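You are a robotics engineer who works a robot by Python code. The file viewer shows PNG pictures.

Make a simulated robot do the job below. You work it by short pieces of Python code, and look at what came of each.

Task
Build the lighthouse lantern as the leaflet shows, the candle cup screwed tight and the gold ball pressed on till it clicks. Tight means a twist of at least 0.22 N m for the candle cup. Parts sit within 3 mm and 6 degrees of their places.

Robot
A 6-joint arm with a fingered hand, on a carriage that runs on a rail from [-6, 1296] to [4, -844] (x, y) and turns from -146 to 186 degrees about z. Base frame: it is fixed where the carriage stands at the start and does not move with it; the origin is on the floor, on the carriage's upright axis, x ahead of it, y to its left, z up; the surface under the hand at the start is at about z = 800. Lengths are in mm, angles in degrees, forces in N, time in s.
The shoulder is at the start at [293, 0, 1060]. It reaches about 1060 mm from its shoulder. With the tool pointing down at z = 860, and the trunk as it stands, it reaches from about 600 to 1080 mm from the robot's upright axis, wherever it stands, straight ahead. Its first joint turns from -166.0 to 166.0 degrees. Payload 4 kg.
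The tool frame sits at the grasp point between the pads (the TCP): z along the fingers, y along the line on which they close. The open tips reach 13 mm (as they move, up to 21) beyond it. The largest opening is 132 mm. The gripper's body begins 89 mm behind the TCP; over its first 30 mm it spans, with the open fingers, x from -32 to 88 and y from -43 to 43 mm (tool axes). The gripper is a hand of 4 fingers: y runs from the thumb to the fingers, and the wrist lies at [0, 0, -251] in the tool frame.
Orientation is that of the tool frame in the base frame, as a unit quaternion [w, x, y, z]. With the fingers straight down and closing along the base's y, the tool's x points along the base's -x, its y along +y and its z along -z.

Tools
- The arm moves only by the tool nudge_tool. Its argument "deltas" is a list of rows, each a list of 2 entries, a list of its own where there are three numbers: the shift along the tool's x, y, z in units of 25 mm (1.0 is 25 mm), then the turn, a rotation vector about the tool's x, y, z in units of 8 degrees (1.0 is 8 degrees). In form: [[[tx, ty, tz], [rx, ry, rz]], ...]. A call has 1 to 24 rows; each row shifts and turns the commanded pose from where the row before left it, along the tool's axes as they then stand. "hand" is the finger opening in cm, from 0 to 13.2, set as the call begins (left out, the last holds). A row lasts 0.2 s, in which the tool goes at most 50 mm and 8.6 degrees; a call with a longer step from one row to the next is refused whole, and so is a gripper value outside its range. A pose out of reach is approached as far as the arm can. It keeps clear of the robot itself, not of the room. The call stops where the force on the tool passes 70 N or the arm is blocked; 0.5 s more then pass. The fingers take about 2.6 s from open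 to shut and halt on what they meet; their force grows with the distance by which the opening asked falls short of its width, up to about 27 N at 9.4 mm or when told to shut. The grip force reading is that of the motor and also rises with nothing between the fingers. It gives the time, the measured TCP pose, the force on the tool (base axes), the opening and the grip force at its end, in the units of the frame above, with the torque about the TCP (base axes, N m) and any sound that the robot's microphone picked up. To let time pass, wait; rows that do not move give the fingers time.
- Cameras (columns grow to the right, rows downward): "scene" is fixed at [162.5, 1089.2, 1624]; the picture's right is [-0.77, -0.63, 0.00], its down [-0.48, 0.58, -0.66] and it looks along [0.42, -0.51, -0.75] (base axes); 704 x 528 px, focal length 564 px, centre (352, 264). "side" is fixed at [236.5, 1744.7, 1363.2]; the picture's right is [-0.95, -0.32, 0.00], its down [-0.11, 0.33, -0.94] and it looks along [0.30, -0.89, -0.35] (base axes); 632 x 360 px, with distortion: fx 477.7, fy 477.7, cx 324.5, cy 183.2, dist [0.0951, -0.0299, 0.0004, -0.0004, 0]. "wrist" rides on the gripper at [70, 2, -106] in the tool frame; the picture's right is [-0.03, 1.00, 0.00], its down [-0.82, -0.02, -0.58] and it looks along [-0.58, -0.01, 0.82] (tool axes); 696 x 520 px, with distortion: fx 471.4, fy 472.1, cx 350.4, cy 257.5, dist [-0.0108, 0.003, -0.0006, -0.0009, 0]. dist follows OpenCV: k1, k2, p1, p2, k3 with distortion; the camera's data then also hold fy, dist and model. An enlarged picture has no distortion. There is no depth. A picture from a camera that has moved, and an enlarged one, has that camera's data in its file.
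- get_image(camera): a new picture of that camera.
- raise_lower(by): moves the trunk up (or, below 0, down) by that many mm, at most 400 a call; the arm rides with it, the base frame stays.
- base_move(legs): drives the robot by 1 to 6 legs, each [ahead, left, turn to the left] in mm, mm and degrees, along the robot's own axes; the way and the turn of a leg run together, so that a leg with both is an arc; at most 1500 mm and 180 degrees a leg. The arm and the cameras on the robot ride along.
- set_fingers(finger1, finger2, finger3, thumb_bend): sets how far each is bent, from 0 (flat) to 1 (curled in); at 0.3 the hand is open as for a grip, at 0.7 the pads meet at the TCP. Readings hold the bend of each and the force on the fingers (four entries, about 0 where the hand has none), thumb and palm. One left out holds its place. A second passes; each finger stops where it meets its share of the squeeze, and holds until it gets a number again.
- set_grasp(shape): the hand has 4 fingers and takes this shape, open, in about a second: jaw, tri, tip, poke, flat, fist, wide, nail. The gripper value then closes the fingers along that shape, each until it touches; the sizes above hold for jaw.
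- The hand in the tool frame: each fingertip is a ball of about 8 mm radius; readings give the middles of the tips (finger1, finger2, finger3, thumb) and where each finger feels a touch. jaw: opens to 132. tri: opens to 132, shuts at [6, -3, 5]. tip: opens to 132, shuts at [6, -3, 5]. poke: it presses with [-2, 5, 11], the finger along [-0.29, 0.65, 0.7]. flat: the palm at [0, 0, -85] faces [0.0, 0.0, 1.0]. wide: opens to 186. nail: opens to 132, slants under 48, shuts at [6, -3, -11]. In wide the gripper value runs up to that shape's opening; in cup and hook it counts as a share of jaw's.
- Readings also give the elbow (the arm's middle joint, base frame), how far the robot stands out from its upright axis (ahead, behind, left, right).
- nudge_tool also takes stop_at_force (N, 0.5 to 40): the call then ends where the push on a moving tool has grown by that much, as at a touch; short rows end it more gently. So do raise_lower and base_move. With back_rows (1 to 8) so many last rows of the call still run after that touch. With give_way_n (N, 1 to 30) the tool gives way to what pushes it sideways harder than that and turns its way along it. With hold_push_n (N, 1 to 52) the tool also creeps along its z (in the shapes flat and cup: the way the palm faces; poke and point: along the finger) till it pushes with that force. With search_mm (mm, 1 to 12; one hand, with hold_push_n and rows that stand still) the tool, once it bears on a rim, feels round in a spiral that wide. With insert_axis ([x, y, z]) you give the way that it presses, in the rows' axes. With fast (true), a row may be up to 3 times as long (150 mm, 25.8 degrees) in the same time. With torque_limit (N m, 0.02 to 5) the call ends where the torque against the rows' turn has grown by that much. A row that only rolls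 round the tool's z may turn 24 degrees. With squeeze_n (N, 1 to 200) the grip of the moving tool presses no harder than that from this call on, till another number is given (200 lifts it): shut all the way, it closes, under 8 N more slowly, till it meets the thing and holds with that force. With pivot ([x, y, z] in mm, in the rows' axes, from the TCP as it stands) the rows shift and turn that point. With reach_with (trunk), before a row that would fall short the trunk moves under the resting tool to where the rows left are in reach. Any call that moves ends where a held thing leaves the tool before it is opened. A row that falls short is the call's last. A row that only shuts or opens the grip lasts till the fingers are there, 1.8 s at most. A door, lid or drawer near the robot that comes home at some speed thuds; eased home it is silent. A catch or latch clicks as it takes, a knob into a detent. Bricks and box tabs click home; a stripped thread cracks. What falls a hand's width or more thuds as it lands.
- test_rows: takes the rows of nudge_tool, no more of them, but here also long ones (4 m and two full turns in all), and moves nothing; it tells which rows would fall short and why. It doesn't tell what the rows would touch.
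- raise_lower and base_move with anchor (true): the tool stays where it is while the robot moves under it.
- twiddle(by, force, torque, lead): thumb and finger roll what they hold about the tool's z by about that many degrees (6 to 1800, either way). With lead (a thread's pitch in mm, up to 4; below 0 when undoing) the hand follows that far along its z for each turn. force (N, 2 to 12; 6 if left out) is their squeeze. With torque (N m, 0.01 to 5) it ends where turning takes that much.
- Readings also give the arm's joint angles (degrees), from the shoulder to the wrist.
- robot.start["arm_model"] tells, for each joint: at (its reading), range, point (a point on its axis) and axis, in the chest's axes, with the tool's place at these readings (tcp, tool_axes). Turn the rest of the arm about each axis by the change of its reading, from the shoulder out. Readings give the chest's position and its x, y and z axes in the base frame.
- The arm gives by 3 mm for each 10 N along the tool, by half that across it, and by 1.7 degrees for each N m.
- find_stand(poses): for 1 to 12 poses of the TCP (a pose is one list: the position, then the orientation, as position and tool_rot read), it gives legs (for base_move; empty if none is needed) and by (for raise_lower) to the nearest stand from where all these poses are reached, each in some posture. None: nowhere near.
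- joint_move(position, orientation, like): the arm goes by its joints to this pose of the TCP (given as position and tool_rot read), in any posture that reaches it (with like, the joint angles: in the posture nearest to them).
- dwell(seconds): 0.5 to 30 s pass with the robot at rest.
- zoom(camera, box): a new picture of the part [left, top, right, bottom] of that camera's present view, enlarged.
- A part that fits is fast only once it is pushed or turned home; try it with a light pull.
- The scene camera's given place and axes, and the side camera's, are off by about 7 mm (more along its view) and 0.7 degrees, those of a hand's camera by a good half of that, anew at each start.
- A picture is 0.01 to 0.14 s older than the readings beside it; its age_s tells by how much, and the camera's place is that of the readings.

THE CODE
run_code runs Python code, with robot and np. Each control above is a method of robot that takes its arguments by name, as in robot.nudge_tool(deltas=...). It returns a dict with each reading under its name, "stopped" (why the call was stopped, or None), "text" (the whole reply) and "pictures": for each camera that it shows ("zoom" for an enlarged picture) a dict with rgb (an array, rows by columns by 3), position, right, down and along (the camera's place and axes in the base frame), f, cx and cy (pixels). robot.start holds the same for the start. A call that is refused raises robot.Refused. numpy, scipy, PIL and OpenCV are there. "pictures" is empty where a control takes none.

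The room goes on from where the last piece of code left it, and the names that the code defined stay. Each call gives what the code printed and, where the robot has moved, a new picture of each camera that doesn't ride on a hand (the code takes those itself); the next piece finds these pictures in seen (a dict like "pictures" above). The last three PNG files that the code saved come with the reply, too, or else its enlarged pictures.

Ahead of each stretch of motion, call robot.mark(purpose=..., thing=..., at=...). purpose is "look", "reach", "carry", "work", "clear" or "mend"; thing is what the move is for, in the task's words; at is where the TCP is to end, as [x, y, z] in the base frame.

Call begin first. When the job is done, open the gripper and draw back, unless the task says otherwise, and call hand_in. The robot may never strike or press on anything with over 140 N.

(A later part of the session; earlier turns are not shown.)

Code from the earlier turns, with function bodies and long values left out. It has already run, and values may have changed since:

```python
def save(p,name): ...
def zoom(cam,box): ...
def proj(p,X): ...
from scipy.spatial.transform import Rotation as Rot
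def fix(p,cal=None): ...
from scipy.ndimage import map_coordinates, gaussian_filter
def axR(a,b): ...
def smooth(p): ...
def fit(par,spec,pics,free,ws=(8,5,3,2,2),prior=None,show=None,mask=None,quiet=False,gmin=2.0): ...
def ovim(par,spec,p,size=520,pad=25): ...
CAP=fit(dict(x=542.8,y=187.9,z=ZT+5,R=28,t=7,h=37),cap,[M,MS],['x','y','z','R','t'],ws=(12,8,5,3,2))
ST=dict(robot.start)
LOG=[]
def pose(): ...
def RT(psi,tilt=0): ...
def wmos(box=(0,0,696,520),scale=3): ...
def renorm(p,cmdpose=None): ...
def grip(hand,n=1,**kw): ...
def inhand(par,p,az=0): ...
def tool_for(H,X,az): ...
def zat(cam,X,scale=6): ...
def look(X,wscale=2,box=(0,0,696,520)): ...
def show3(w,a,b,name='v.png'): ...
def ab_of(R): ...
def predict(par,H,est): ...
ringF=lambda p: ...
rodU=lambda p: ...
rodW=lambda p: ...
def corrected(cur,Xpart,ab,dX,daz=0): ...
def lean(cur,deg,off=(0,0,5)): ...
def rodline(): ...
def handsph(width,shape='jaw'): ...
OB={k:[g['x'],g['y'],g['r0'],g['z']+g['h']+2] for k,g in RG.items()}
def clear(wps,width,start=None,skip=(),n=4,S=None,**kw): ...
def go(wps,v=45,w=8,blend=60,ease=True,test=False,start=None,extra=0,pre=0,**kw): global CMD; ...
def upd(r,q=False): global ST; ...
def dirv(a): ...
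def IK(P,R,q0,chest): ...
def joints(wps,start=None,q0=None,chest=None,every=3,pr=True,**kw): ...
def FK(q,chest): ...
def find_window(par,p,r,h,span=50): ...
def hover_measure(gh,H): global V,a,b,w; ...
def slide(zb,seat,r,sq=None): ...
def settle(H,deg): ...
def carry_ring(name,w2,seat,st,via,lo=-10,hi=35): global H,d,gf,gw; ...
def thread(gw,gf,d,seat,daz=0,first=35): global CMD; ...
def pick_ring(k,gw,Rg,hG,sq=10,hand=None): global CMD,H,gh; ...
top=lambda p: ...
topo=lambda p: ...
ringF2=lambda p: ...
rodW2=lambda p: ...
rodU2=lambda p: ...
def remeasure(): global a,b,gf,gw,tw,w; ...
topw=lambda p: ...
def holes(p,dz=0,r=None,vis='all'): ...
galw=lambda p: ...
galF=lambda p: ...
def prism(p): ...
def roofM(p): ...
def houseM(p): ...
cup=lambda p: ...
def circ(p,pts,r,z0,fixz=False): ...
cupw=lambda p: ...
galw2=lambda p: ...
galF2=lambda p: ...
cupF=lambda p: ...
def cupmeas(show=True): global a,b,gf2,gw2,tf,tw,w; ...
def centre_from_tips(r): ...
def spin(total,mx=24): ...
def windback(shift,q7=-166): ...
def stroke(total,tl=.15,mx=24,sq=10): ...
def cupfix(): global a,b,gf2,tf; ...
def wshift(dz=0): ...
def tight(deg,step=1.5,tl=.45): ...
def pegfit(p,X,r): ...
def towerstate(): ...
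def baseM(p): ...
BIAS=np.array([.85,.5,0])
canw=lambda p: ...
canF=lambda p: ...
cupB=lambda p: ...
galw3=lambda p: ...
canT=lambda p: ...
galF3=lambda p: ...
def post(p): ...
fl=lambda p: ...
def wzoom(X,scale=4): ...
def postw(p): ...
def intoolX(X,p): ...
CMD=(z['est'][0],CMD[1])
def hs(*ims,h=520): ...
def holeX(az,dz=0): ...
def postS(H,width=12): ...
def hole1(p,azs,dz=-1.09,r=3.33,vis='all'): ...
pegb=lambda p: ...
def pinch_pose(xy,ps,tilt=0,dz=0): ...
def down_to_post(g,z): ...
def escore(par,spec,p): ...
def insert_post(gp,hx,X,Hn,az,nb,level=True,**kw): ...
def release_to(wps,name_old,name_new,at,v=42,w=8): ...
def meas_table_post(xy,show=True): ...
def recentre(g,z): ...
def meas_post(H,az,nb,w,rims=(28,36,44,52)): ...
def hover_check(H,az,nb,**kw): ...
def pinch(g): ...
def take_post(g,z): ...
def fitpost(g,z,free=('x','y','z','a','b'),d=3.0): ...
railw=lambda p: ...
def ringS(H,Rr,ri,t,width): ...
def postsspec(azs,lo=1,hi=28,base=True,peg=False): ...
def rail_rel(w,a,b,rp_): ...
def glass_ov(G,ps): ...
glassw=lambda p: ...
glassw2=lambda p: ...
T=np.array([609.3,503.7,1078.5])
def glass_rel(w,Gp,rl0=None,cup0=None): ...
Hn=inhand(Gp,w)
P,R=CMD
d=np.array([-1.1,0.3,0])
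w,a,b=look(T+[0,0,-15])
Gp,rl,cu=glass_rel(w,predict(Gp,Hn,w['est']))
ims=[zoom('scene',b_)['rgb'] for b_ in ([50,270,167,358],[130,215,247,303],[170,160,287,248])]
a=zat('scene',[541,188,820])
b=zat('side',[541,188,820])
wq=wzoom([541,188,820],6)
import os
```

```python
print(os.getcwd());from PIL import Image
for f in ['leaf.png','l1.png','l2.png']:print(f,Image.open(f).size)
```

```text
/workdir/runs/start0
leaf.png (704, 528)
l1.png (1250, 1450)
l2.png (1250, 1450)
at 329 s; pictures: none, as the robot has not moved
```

View /workdir/runs/start0/l2.png

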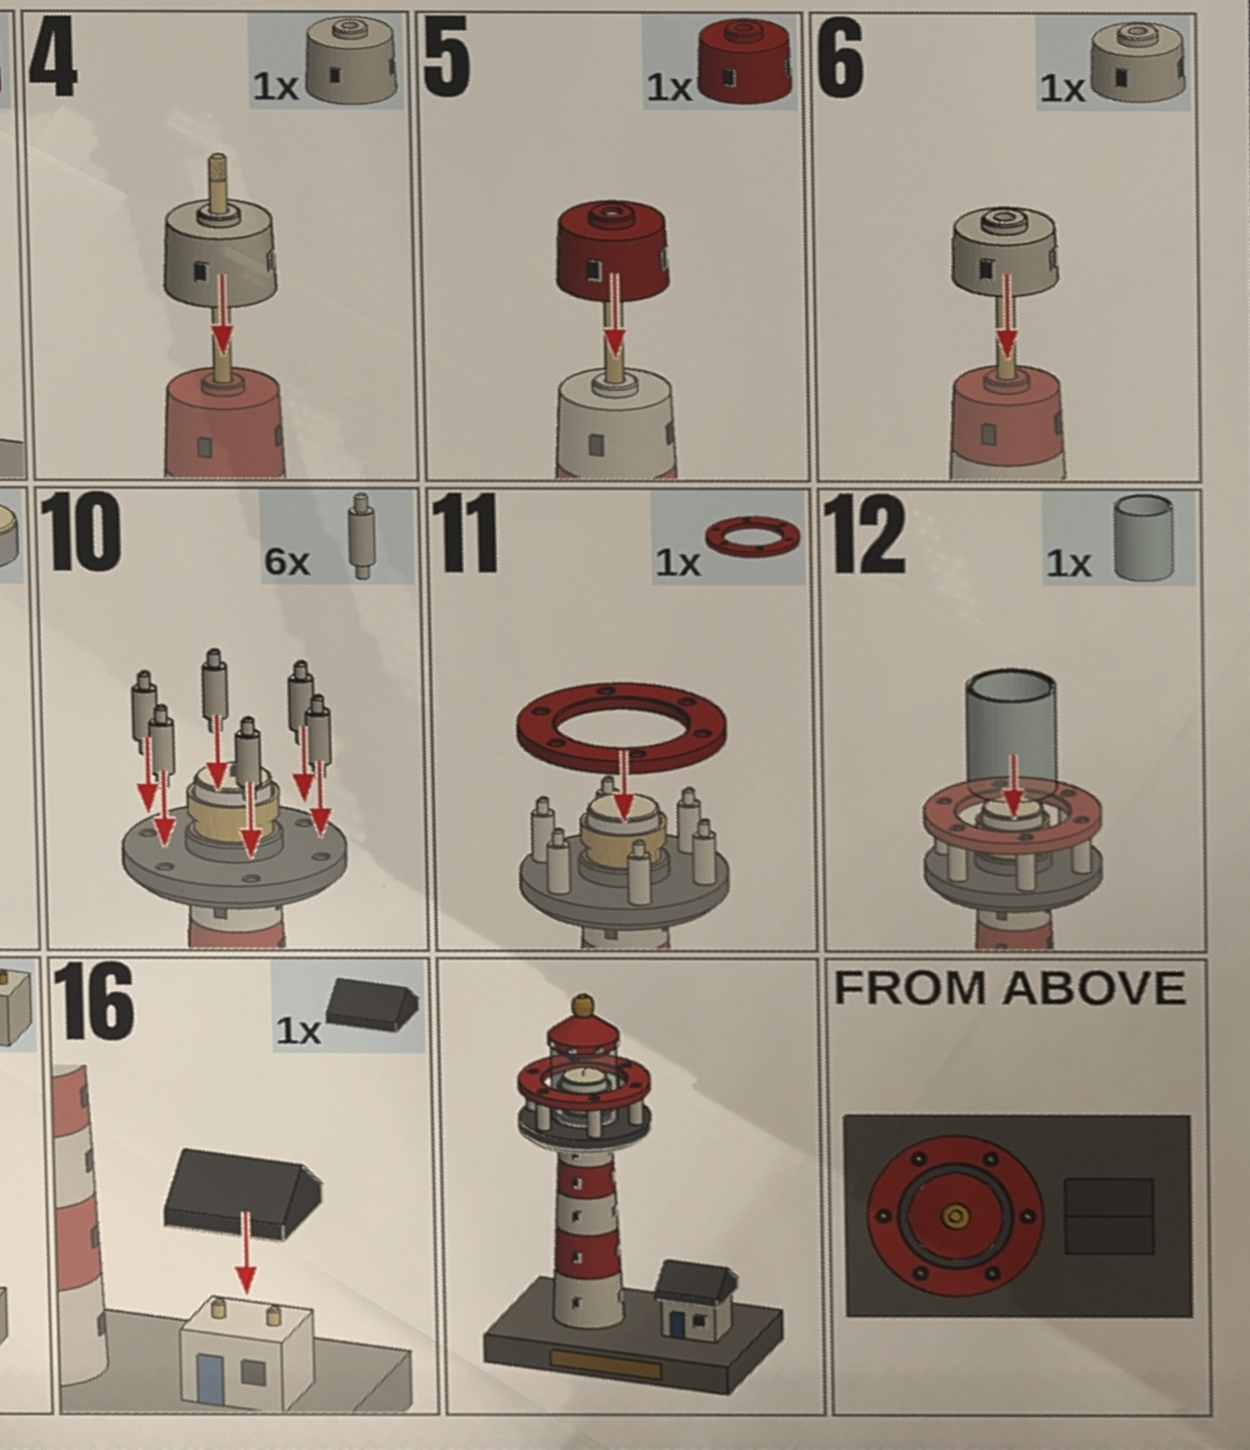

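View /workdir/runs/start0/l1.png

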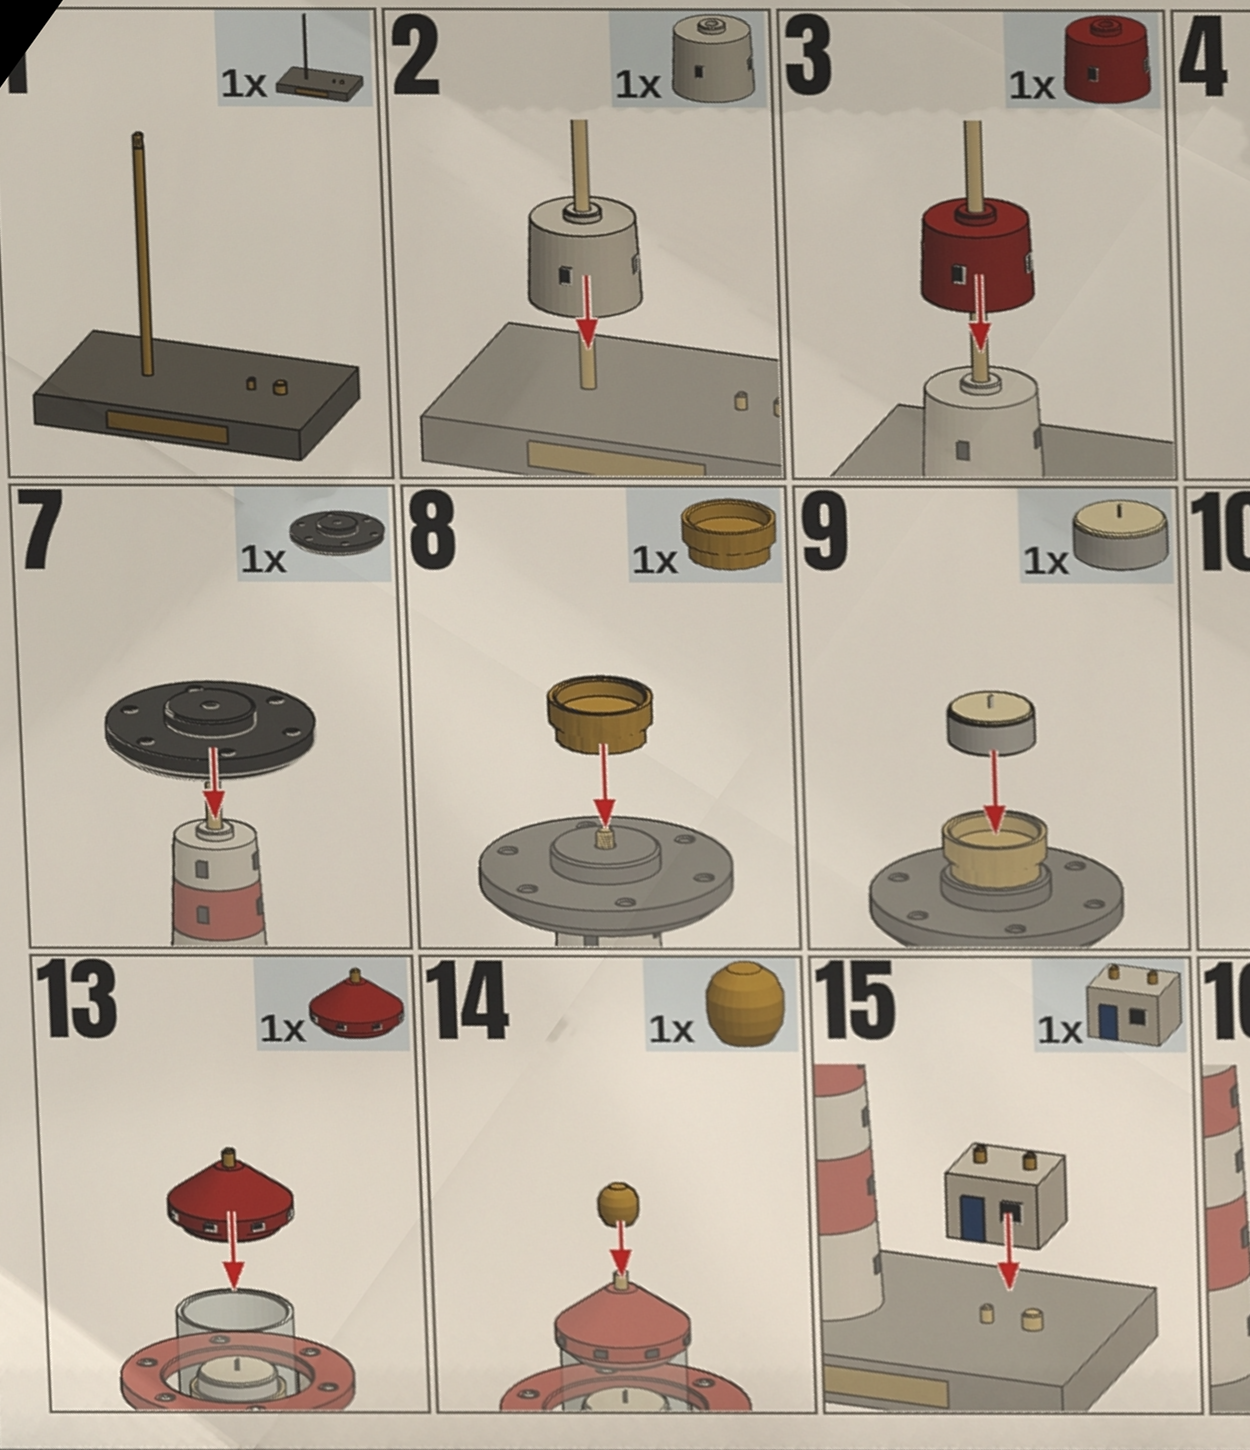

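```python
capM=lambda p:[('c',0,p['R'],'front'),('c',p['t'],p['R'],(-70,70)),('s',p['t'],p['R'],p['hc'],p['rc']),('s',p['hc']+1,3,p['h']-1.2,3),('c',p['h'],1.8,(120,240)),('c',-p['sp'],p['rs'],(-50,50))]
capS=lambda p:[('c',0,p['R'],'front'),('c',p['t'],p['R'],(-70,70)),('c',p['t'],p['R'],(100,130)),('c',p['t'],p['R'],(-130,-100)),('s',p['hc']+1,3,p['h']-1.2,3)]
C0=dict(x=540.9,y=188.5,z=807,R=30,t=8,hc=28,rc=5.5,h=37,sp=6,rs=24.5)
C1=fit(C0,capS,[a,b],['x','y','z'],ws=(6,4,3,2));C2=fit(C1,capM,[b],['t','hc','rc','h','sp','rs'],ws=(4,3,2),prior={'rc':1,'rs':1})
save(hs(ovim(C2,capS,a,size=700),ovim(C2,capM,b,size=700),h=700),'o.png')
def capwin(par,p,span=50):
    f=fix(p);Rr=axR(par.get('a',0),par.get('b',0));o=np.array([par['x'],par['y'],par['z']]);c=Rr.T@(f['position']-o);ph=np.degrees(np.arctan2(c[1],c[0]))
    az=ph+np.arange(-span,span,.25);zz=np.linspace(3,5,5);X=np.stack([30.2*np.cos(np.radians(az))[:,None]+0*zz,30.2*np.sin(np.radians(az))[:,None]+0*zz,0*az[:,None]+zz],-1)@Rr.T+o
    uv=proj(f,X);im=smooth(p);v=map_coordinates(im[...,0]/(im[...,1]+5),[uv[...,1],uv[...,0]],order=1).mean(1);m=v<(v.min()+np.median(v))/2
    return np.degrees(np.angle(np.exp(1j*np.radians(az[m]*8)).sum()))/8%45
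print(capwin(C2,a),capwin(C2,b))
def q(R):x=Rot.from_matrix(R).as_quat();return [float(x[3]),*map(float,x[:3])]
print(robot.find_stand(poses=[[541,188,815]+q(RT(-80)),[541,188,850]+q(RT(-80)),[609,503,1150]+q(RT(-92))])['text'][:400])
print({k:ST[k] for k in ST if k not in('pictures','text')})
```

```text
{'x': 540.03, 'y': 190.68, 'z': 809.04} med 0.26 n [60, 65]
{'t': 8.01, 'hc': 28.1, 'rc': 5.5, 'h': 36.23, 'sp': 6.13, 'rs': 24.23} med 0.25 n [107]
15.96608083646093 14.001455633112437
legs: []
by: 100.0
{'stopped': "stopped in row 6: the force on the tool changed by as much as was asked; the commanded pose now lies on the row's line, as far along as the tool got", 't': 329.4, 'position': [610.3, 502.6, 1096.7], 'tool_rot': [0.001, 0.719, 0.695, 0.0], 'contact_force': [0.0, 0.7, 0.1], 'wrist_torque': [0.0, 0.05, 0.02], 'width': 41.8, 'gripper_force': 7.5, 'shape': 'tip', 'bend': [0.59, 0.6, 0.58, 0.56], 'finger forces': [7.9, 7.8, 8.1, 0.0, 6.9, 0.0], 'fingertips': [[17.9, 26.7, 4.8], [-18.7, 26.1, 4.6], [-18.1, -28.8, 4.8], [19.8, -28.6, 4.8]], 'joint angles': [-26.9, 5.9, 0.0, 110.1, -0.1, 63.8, 43.7], 'elbow': [345.4, 264.7, 1476.8], 'trunk travel left (down, up)': [-375.0, 253.0], 'robot x, y, heading': [1.9, 137.7, 14.6], 'stands out': [754.0, 431.0, 1377.0, 1205.0], 'chest position': [282.5, 212.4, 1060.9], 'chest axes': [[0.9666, 0.2562, 0.0], [-0.2562, 0.9666, 0.0], [0.0, 0.0, 1.0]], 'arm_model': {'at': [-27.29, 13.64, 0.0, 109.3, -0.01, 57.06, -62.71], 'range': [[-164.0, 164.0], [-84.0, 118.0], [0.0, 0.0], [2.0, 147.0], [-164.0, 164.0], [-115.0, 115.0], [-172.0, 172.0]], 'point': [[0.0, 0.0, -162.5], [0.0, 0.0, 0.0], [26.7, 13.7, 123.6], [123.4, 63.7, 402.6], [232.5, 120.0, 370.8], [423.2, 218.3, 231.8], [423.2, 218.3, 161.8]], 'axis': [[0.0, 0.0, -1.0], [-0.4584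, 0.8887, 0.0], [0.0, 0.0, 0.0], [-0.4584, 0.8887, 0.0], [0.7459, 0.3847, -0.5438], [-0.4585, 0.8887, -0.0001], [0.0001, -0.0001, -1.0]], 'slides': [False, False, False, False, False, False, False], 'tcp': [423.3, 218.3, -19.6], 'tool_axes': [[-1.0, 0.0, -0.0001], [0.0, 1.0, -0.0001], [0.0001, -0.0001, -1.0]]}, "joints allow a turn about the tool's z of": [120.0, -210.0], 'mean force': [0.08, -0.12, 0.12], 'touch': [[14.3, 21.7, 4.9], [-16.2, 21.1, 4.8], [-14.9, -24.2, 5.4], [16.1, -23.5, 4.6]], 'stopped in row 6': "the force on the tool changed by as much as was asked; the commanded pose now lies on the row's line, as far along as the tool got", 'stopped in row 10': "the force on the tool changed by as much as was asked; the commanded pose now lies on the row's line, as far along as the tool got", 'stopped in row 5': "the force on the tool changed by as much as was asked; the commanded pose now lies on the row's line, as far along as the tool got", 'stopped in row 17': 'the torque grew by the amount asked; the commanded pose is now the measured one', 'stopped in row 8': "the force on the tool changed by as much as was asked; the commanded pose now lies on the row's line, as far along as the tool got", 'stopped in row 7': "the force on the tool changed by as much as was asked; the commanded pose now lies on the row's line, as far along as the tool got"}
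at 329 s; pictures: scene, side, o.png
```

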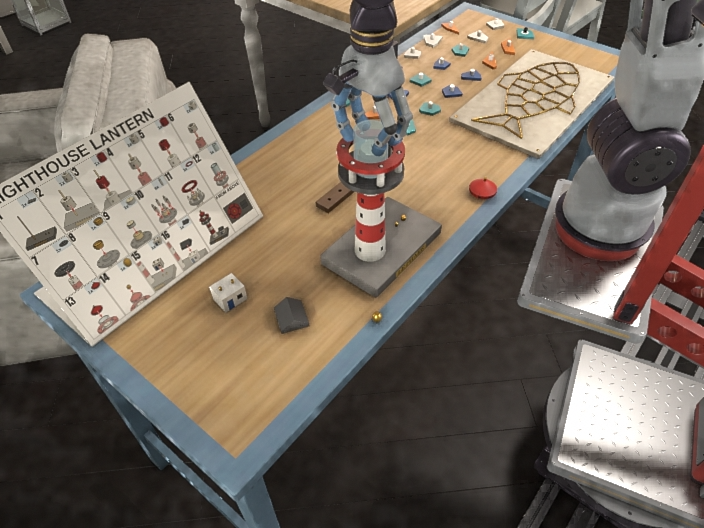

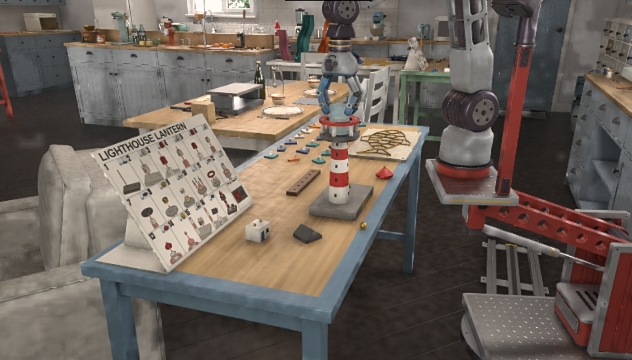

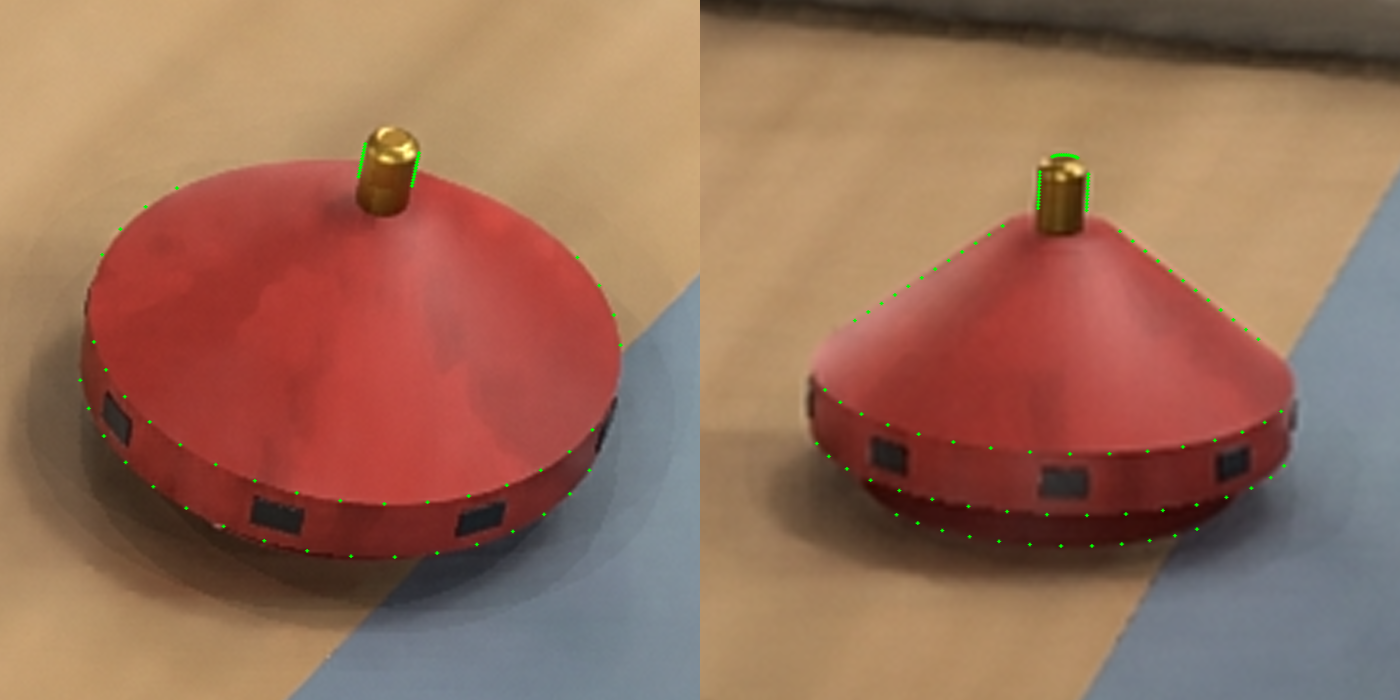

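```python
for x in (575,560,550,541,530,520,510,500,480):
    r_=robot.find_stand(poses=[[x,188,815]+q(RT(-80))]);print(x,r_['text'][:60].replace('\n',' '))
for zz in (830,860,900,950,1000,1050):
    r_=robot.find_stand(poses=[[536,188,zz]+q(RT(-80))]);print('z',zz,r_['text'][:60].replace('\n',' '))
print(go([(np.array([541,188,1100]),RT(-80)),(np.array([541,188,815]),RT(-80))],test=True))
print([ (l.get('t'),l.get('chest position'),l.get('trunk travel left (down, up)')) for l in LOG[::25]])
```

```text
575 legs: [] by: 100.0
560 legs: [] by: 100.0
550 legs: [] by: 100.0
541 legs: [] by: 100.0
530 legs: [] by: 100.0
520 legs: [] by: 200.0
510 legs: [] by: 200.0
500 legs: [] by: 200.0
480 legs: [] by: 200.0
z 830 legs: [] by: 100.0
z 860 legs: [[11.5, 43.0, 0.0]] by: 100.0
z 900 legs: [[11.5, 43.0, 0.0]] by: -100.0
z 950 legs: [] by: -100.0
z 1000 legs: [] by: 0.0
z 1050 legs: [] by: 0.0
15 rows: would fall short: row 11, 12, 13, 14, 15 (row 11: joint 3 at its end (1 is at the shoulder); short by 30.0 mm and 0.0 degrees; the last pose is in reach with the trunk moved by 100.0 mm; with reach_with the robot looks for a place from which the rows are in reach)
[(1.8, [291.6, 212.8, 1060.0], [-375.0, 253.0]), (68.9, [282.5, 212.3, 1060.9], [-375.0, 253.0]), (119.5, [282.5, 212.4, 1060.9], [-375.0, 253.0]), (189.5, [282.6, 212.4, 1060.9], [-375.0, 253.0]), (238.7, [282.5, 212.4, 1060.9], [-375.0, 253.0]), (286.9, [282.5, 212.4, 1060.9], [-375.0, 253.0])]
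at 329 s; pictures: scene, side
```

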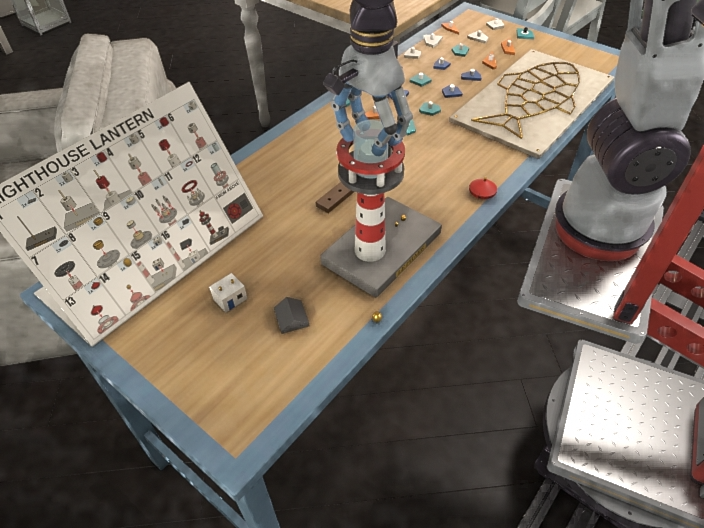

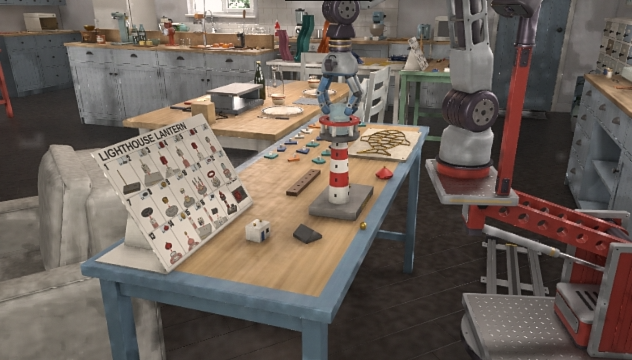

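```python
OB['glassT']=[609.3,503.7,28,1108,1032];P,R=CMD
CX=np.array([540.5,188.8,807.2]);Rc=RT(-80)
w1=[(P+[0,0,48],R,22),(np.array([590,380,1135]),RT(-88))]
clear(w1,66,n=3);print(go(w1,test=True))
w2=[(CX+[0,0,170],Rc),(CX+[0,0,52],Rc)]
ch=np.array([1.9,137.7,1060.9])+290.4*dirv(14.6+22+0.3)
robot.mark(purpose='clear',thing='glass',at=np.round(w1[0][0]).tolist());grip(6.8)
robot.mark(purpose='reach',thing='red cap',at=(CX+[0,0,10]).round().tolist())
r=go(w1,v=40)
r=upd(robot.base_move(legs=[[0,0,22]],anchor=True));print(ST['robot x, y, heading'],ST['chest position'],ST['joint angles'],r['stopped'])
CMD=(pose()[0],pose()[1]);print(go(w2+[(CX+[0,0,8],Rc)],test=True));clear(w2,68,n=3)
```

```text
clear glassT (5.9, [610.0, 503.0, 1108.0], [18.0, -41.0, 5.0])
  clear rail (15.9, [610.0, 503.0, 1103.0], [18.0, 41.0, 5.0])
  clear q28 (16.9, [610.0, 503.0, 1103.0], [18.0, 41.0, 5.0])
6 rows: every row is in reach
t 330.8 pos [610.3, 502.6, 1096.7] tilt 0.1 psi -91.9 F [0.3, -0.9, -0.4] T [0.01, 0.01, 0.0] w 68.3 gf 0.3
    ['mean force: [0.01, -0.09, 0.27]']
    [0.0, 0.0, 0.0, 0.0, 0.0, 0.0] [[18.4, 42.6, 5.5], [-18.2, 42.3, 4.7], [-17.2, -42.1, 5.4], [18.5, -41.4, 5.1]]
t 332.4 pos [591.0, 380.4, 1133.0] tilt 0.1 psi -88.1 F [0.1, -0.7, -0.2] T [-0.01, 0.01, 0.02] w 68.3 gf 0.1
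   err [ 1.   0.4 -2. ] [ 0.08 -0.08 -0.06] 6 rows
t 336.0 pos [590.3, 381.8, 1133.0] tilt 0.5 psi -87.4 F [-0.1, 1.0, -0.1] T [0.04, 0.01, 0.0] w 68.3 gf 0.0
[-4.8, 137.1, 37.1] [232.6, 313.2, 1060.0] [26.5, -5.6, 0.0, 117.2, 0.5, 68.2, 7.9] None
11 rows: every row is in reach
  clear cap (9.3, [540.0, 189.0, 859.0], [-18.0, 42.0, 5.0])
  clear table (43.7, [540.0, 189.0, 859.0], [18.0, 42.0, 5.0])
  clear rail (64.6, [589.0, 377.0, 1129.0], [18.0, 42.0, 5.0])
at 336 s; pictures: scene, side
```

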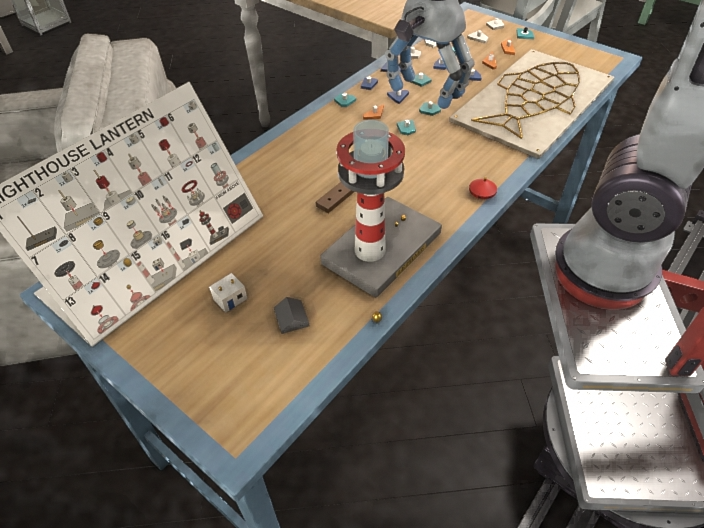

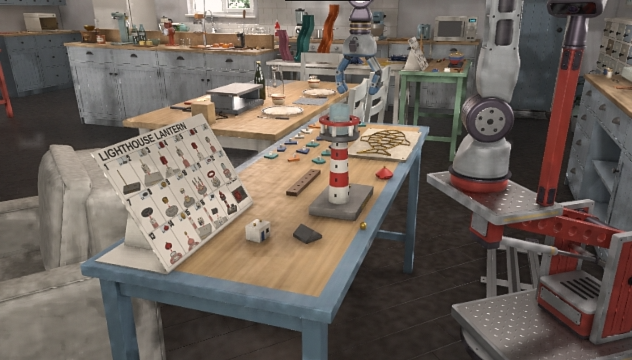

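```python
r=go(w2,v=42)
w,a,b=look(CX+[0,0,15]);show3(w,a,b)
capw=lambda p:[('c',0,p['R'],(-50,50)),('c',p['t'],p['R'],(60,300)),('s',p['hc']+1,3,p['h']-1.2,3),('c',p['h']-1.2,3,(110,250))]
Cw=fit(dict(C2,x=CX[0],y=CX[1],z=807.5,a=0,b=0),capw,[w],['x','y'],ws=(24,16,10));Cw=fit(Cw,capw,[w],['x','y','z'],ws=(6,4,3,2))
print(intoolX([Cw['x'],Cw['y'],Cw['z']],w));save(ovim(Cw,capw,w,size=800),'o.png')
```

```text
t 338.7 pos [540.1, 188.4, 859.0] tilt 0.1 psi -79.7 F [0.4, 0.3, -0.1] T [0.03, 0.03, -0.02] w 68.3 gf 0.1
   err [-0.4 -0.4 -0.2] [-0.09  0.07  0.3 ] 11 rows
{'x': 538.37, 'y': 188.87} med 0.87 n [69]
{'x': 538.32, 'y': 188.86, 'z': 807.93} med 0.2 n [67]
[ 0.85 -1.82 51.4 ]
at 339 s; pictures: scene, side, v.png, o.png
```

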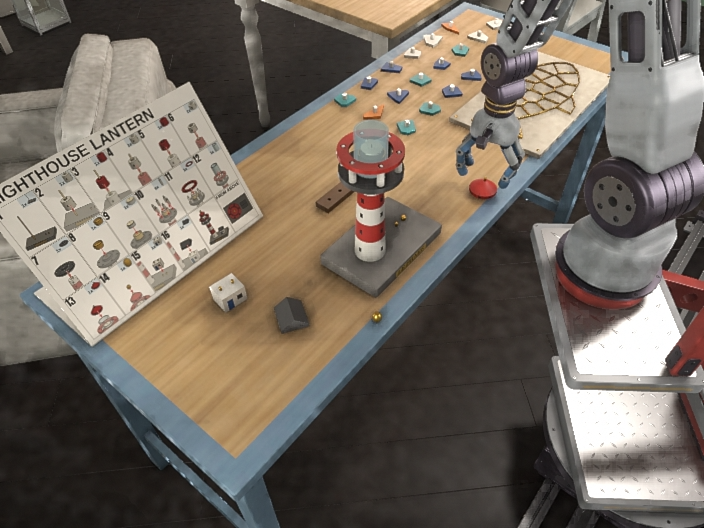

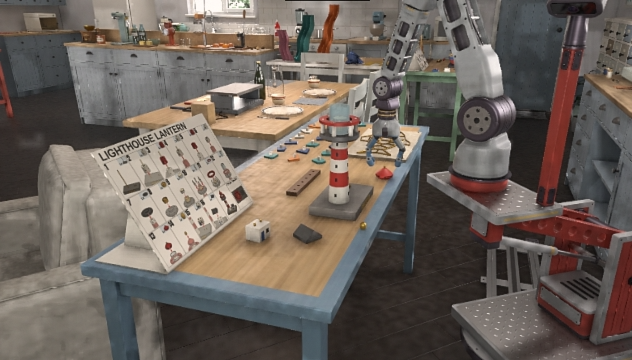

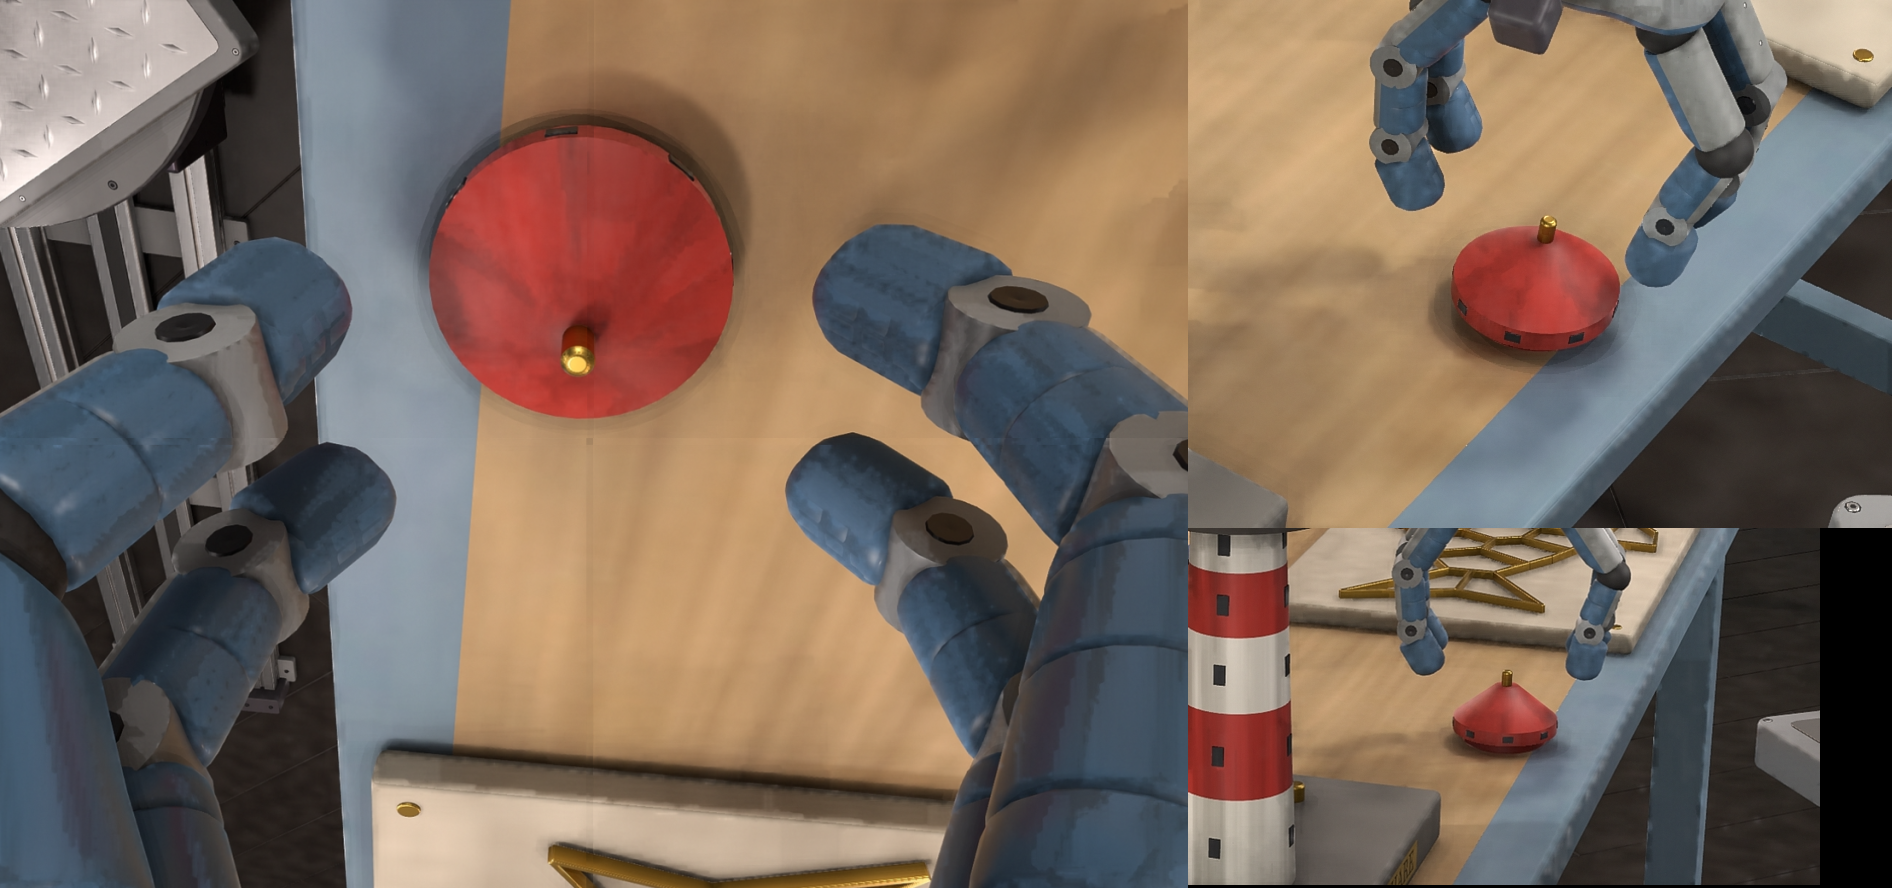

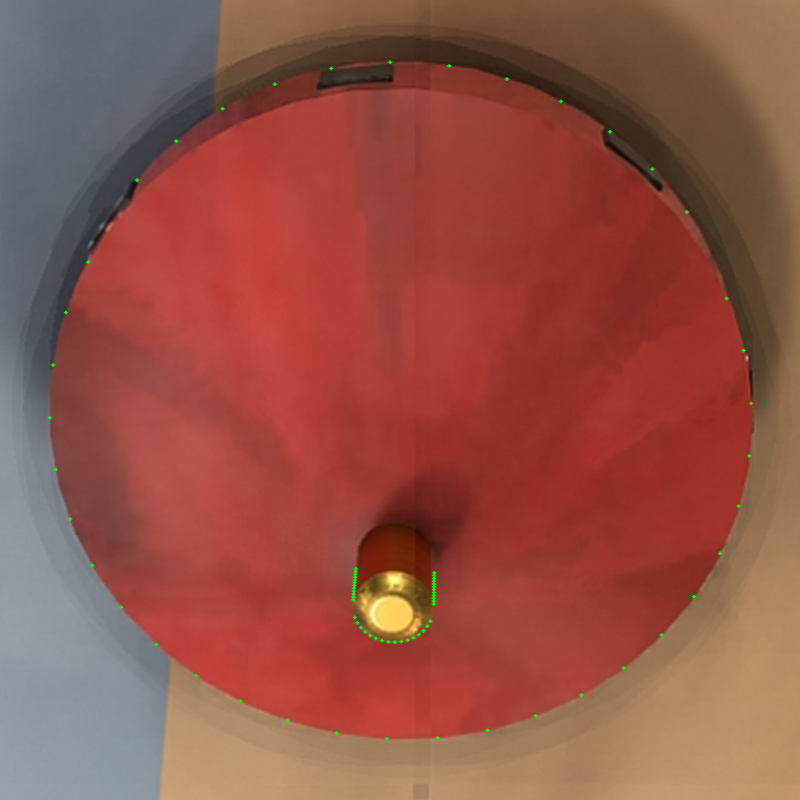

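```python
P,R=CMD;d=R@np.array([1.7,-1.3,0])
r=go([(P+d+[0,0,-20],R,10),(P+d+[0,0,-42.2],R)],v=12)
w=renorm(wmos((0,0,696,520),scale=2),CMD);w['wk']=1.5
Cw=fit(Cw,capw,[w],['x','y','z'],ws=(16,10,6,4,3,2));c=intoolX([Cw['x'],Cw['y'],Cw['z']],w)+BIAS;print(c)
if np.abs(c[:2]).max()<3 and 7<c[2]<10.6:
    r=grip(0,squeeze_n=8)
    if sum(r['finger forces'])<20:r=grip(0,squeeze_n=8)
w,a,b=look(CX+[0,0,15]);show3(w,a,b)
capw2=lambda p:[('c',0,p['R'],(-40,40)),('c',p['t'],p['R'],(-35,35)),('c',p['t'],p['R'],(70,110)),('c',p['t'],p['R'],(-110,-70)),('c',p['t'],p['R'],(145,215)),('s',p['hc']+1,3,p['h']-1.2,3),('c',p['h']-1.2,3,(110,250))]
Cw=fit(Cw,capw2,[w],['x','y'],ws=(16,10,6));Cw=fit(Cw,capw2,[w],['x','y','z','a','b'],ws=(6,4,3,2));print(intoolX([Cw['x'],Cw['y'],Cw['z']],w),capwin(Cw,w,30),capwin(C2,b));save(ovim(Cw,capw2,w,size=800),'o.png')
```

```text
t 340.4 pos [539.6, 192.2, 816.8] tilt 0.1 psi -79.7 F [0.2, 0.3, -0.4] T [-0.02, 0.01, -0.01] w 68.3 gf 0.1
   err [ 0.68  1.95 -0.2 ] [-0.09  0.07  0.3 ] 6 rows
{'x': 538.68, 'y': 189.13, 'z': 807.12} med 0.14 n [73]
[-0.97 -0.46  9.47]
t 342.1 pos [539.5, 192.1, 816.6] tilt 0.1 psi -79.7 F [0.6, -0.9, 0.0] T [-0.05, -0.02, 0.03] w 44.2 gf 7.8
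    ['mean force: [-0.08, 0.04, -0.05]']
    [4.9, 7.5, 5.1, 0.1, 7.4, 0.0] [[18.0, 27.0, 3.9], [-18.6, 29.6, 5.1], [-18.4, -26.8, 3.8], [19.3, -29.1, 5.4]]
{'x': 539.43, 'y': 189.28} med 0.36 n [75]
{'x': 539.42, 'y': 189.3, 'z': 807.53, 'a': -0.64, 'b': -0.11} med 0.25 n [73]
[-1.72 -0.16  8.96] 14.272592131967171 12.048867807096933
at 342 s; pictures: scene, side, v.png, o.png
```

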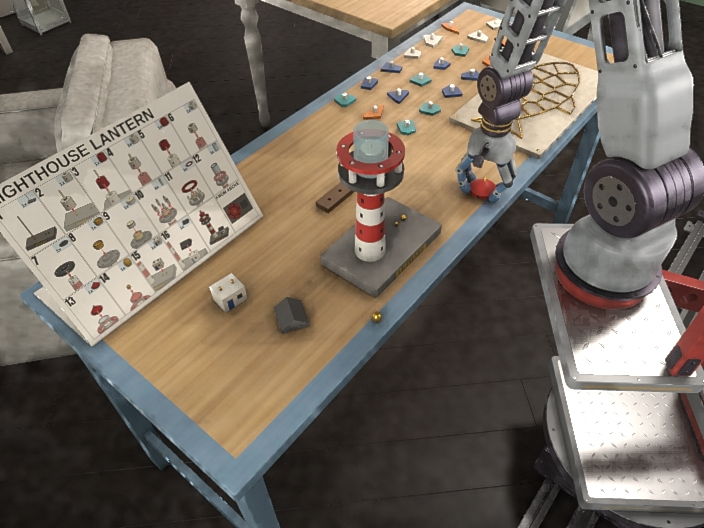

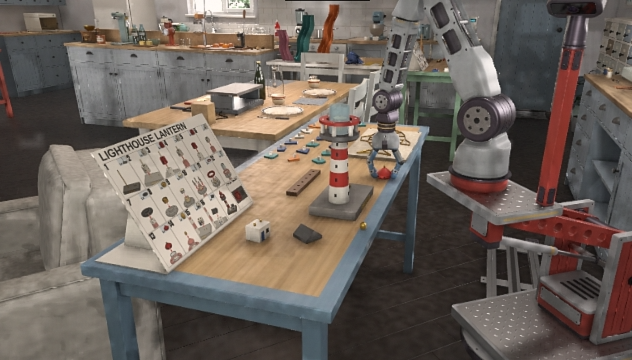

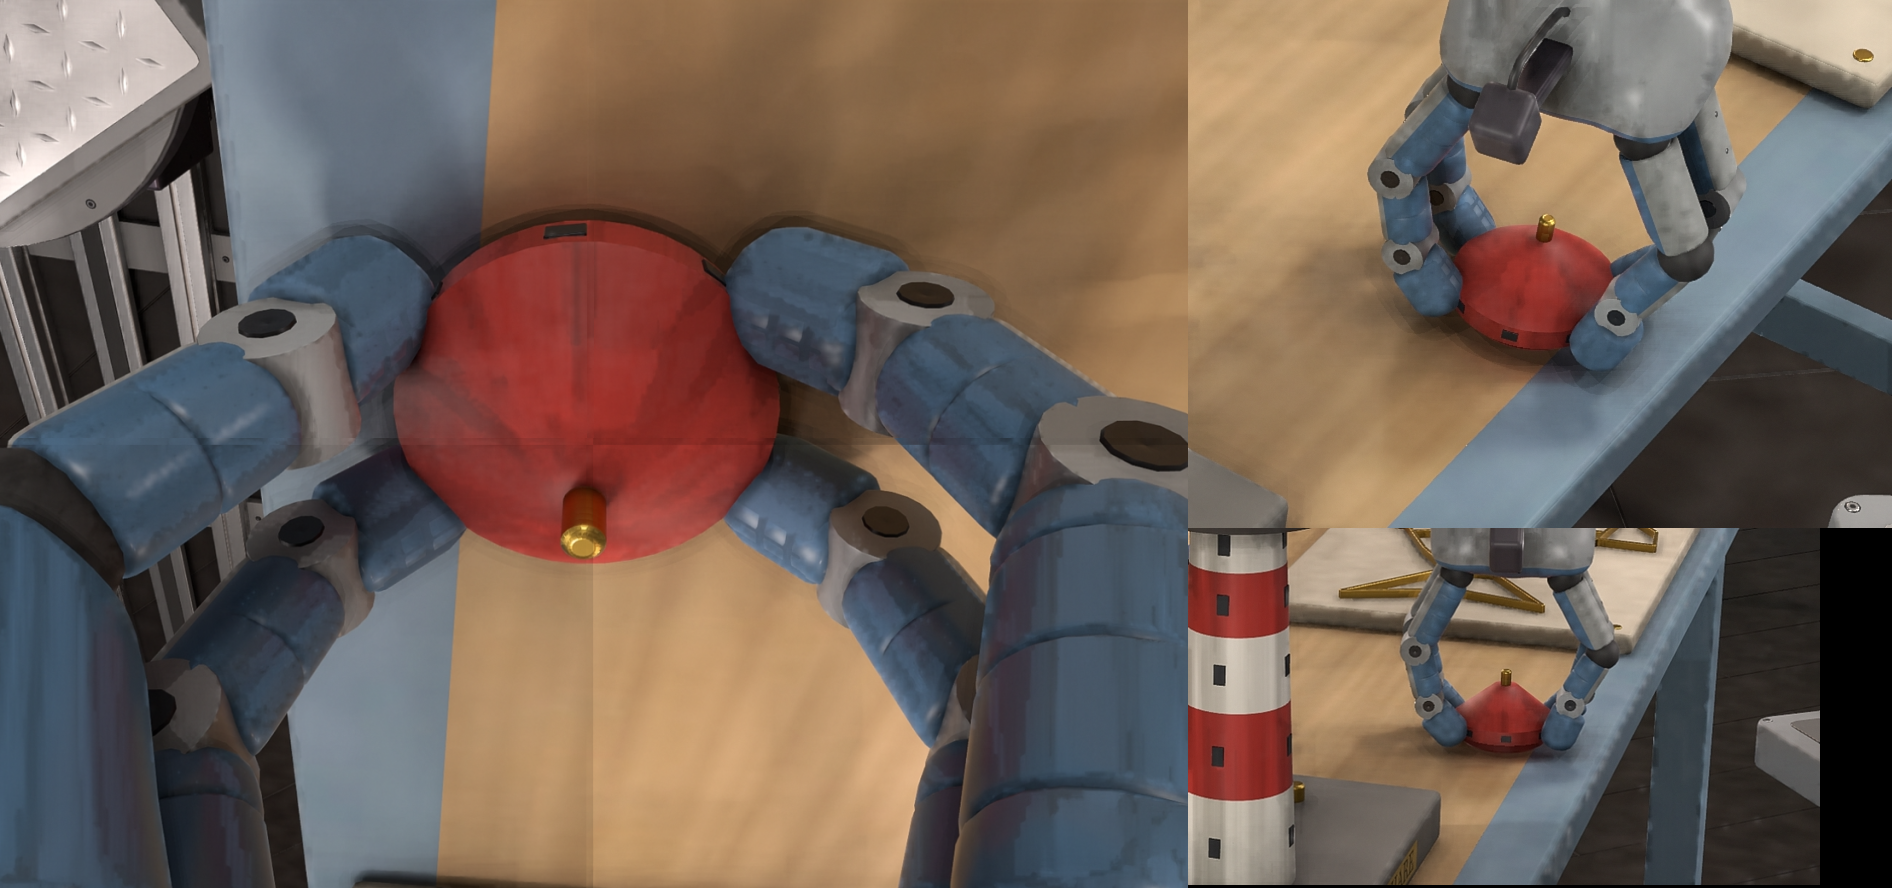

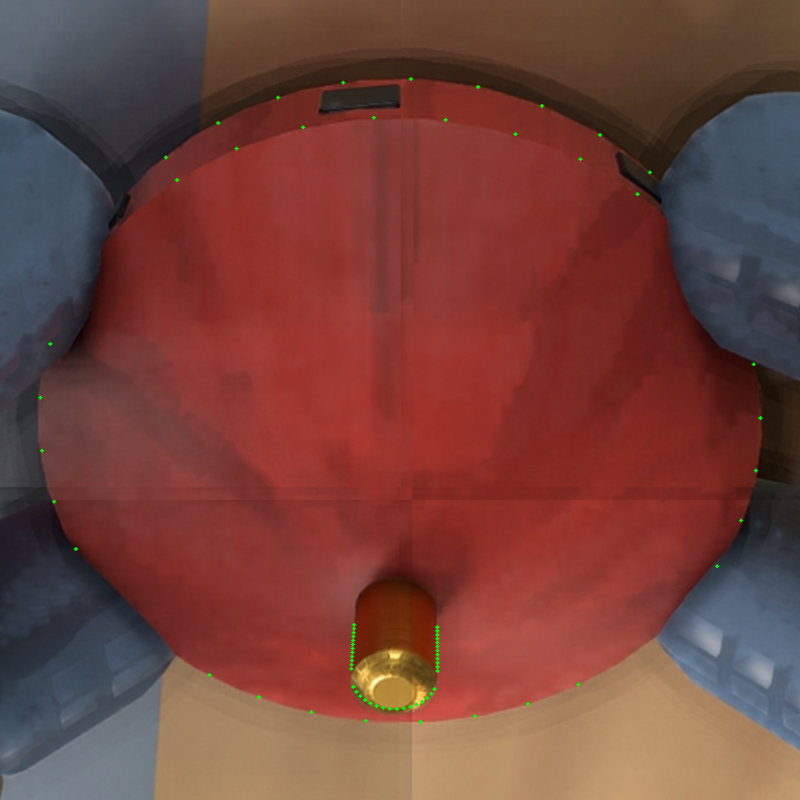

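```python
H=inhand(dict(Cw,a=Cw['a']/2,b=Cw['b']/2),w,14.2);OB.pop('cap',None);T=np.array([609.3,503.4,1107.0])
cS=np.vstack([handsph(46),[np.r_[H[0]+H[1]@np.r_[rr*dirv(A)[:2],h],2] for A in range(0,360,15) for rr,h in((22,-4),(28,2))]])
wps=[(CMD[0]+[0,0,90],CMD[1]),tool_for(H,[580,370,1150],4),tool_for(H,T+[0,0,48],0)+(28,),tool_for(H,T+[0,0,10.5],0)]
clear(wps,46,S=cS,n=4);joints(wps);t=go(wps,test=True);print(t);assert 'every row' in t
robot.mark(purpose='carry',thing='red cap',at=tool_for(H,T,0)[0].round().tolist())
r=go(wps,v=38);print(r['finger forces'])
w,a,b=look(T+[0,0,0]);show3(w,a,b)
```

```text
clear glassT (3.5, [610.0, 505.0, 1126.0], [-0.0, 22.0, 13.0])
  clear table (6.9, [539.0, 190.0, 823.0], [19.0, -7.0, 13.0])
  clear wick (36.8, [610.0, 505.0, 1126.0], [15.0, 14.0, 13.0])
  clear candle (37.6, [610.0, 505.0, 1126.0], [-11.0, 20.0, 13.0])
 min [ 10.  -8.   0. 107.  -0.  16. -32.   0.] max [ 59.  21.   0. 143.   0.  73.  31.   0.] step [3. 4. 0. 2. 0. 4. 4.] end [ 10.   3.   0. 109.   0.  68.  31.]
15 rows: every row is in reach
t 346.0 pos [609.1, 507.3, 1128.1] tilt 0.2 psi -93.8 F [1.2, -0.6, -0.5] T [0.05, -0.01, -0.01] w 42.7 gf 7.5
   err [-0.49  2.24  1.63] [-0.28 -0.23  0.14] 17 rows
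[4.3, 7.3, 4.1, 0.1, 7.1, 0.0]
at 346 s; pictures: scene, side, v.png
```

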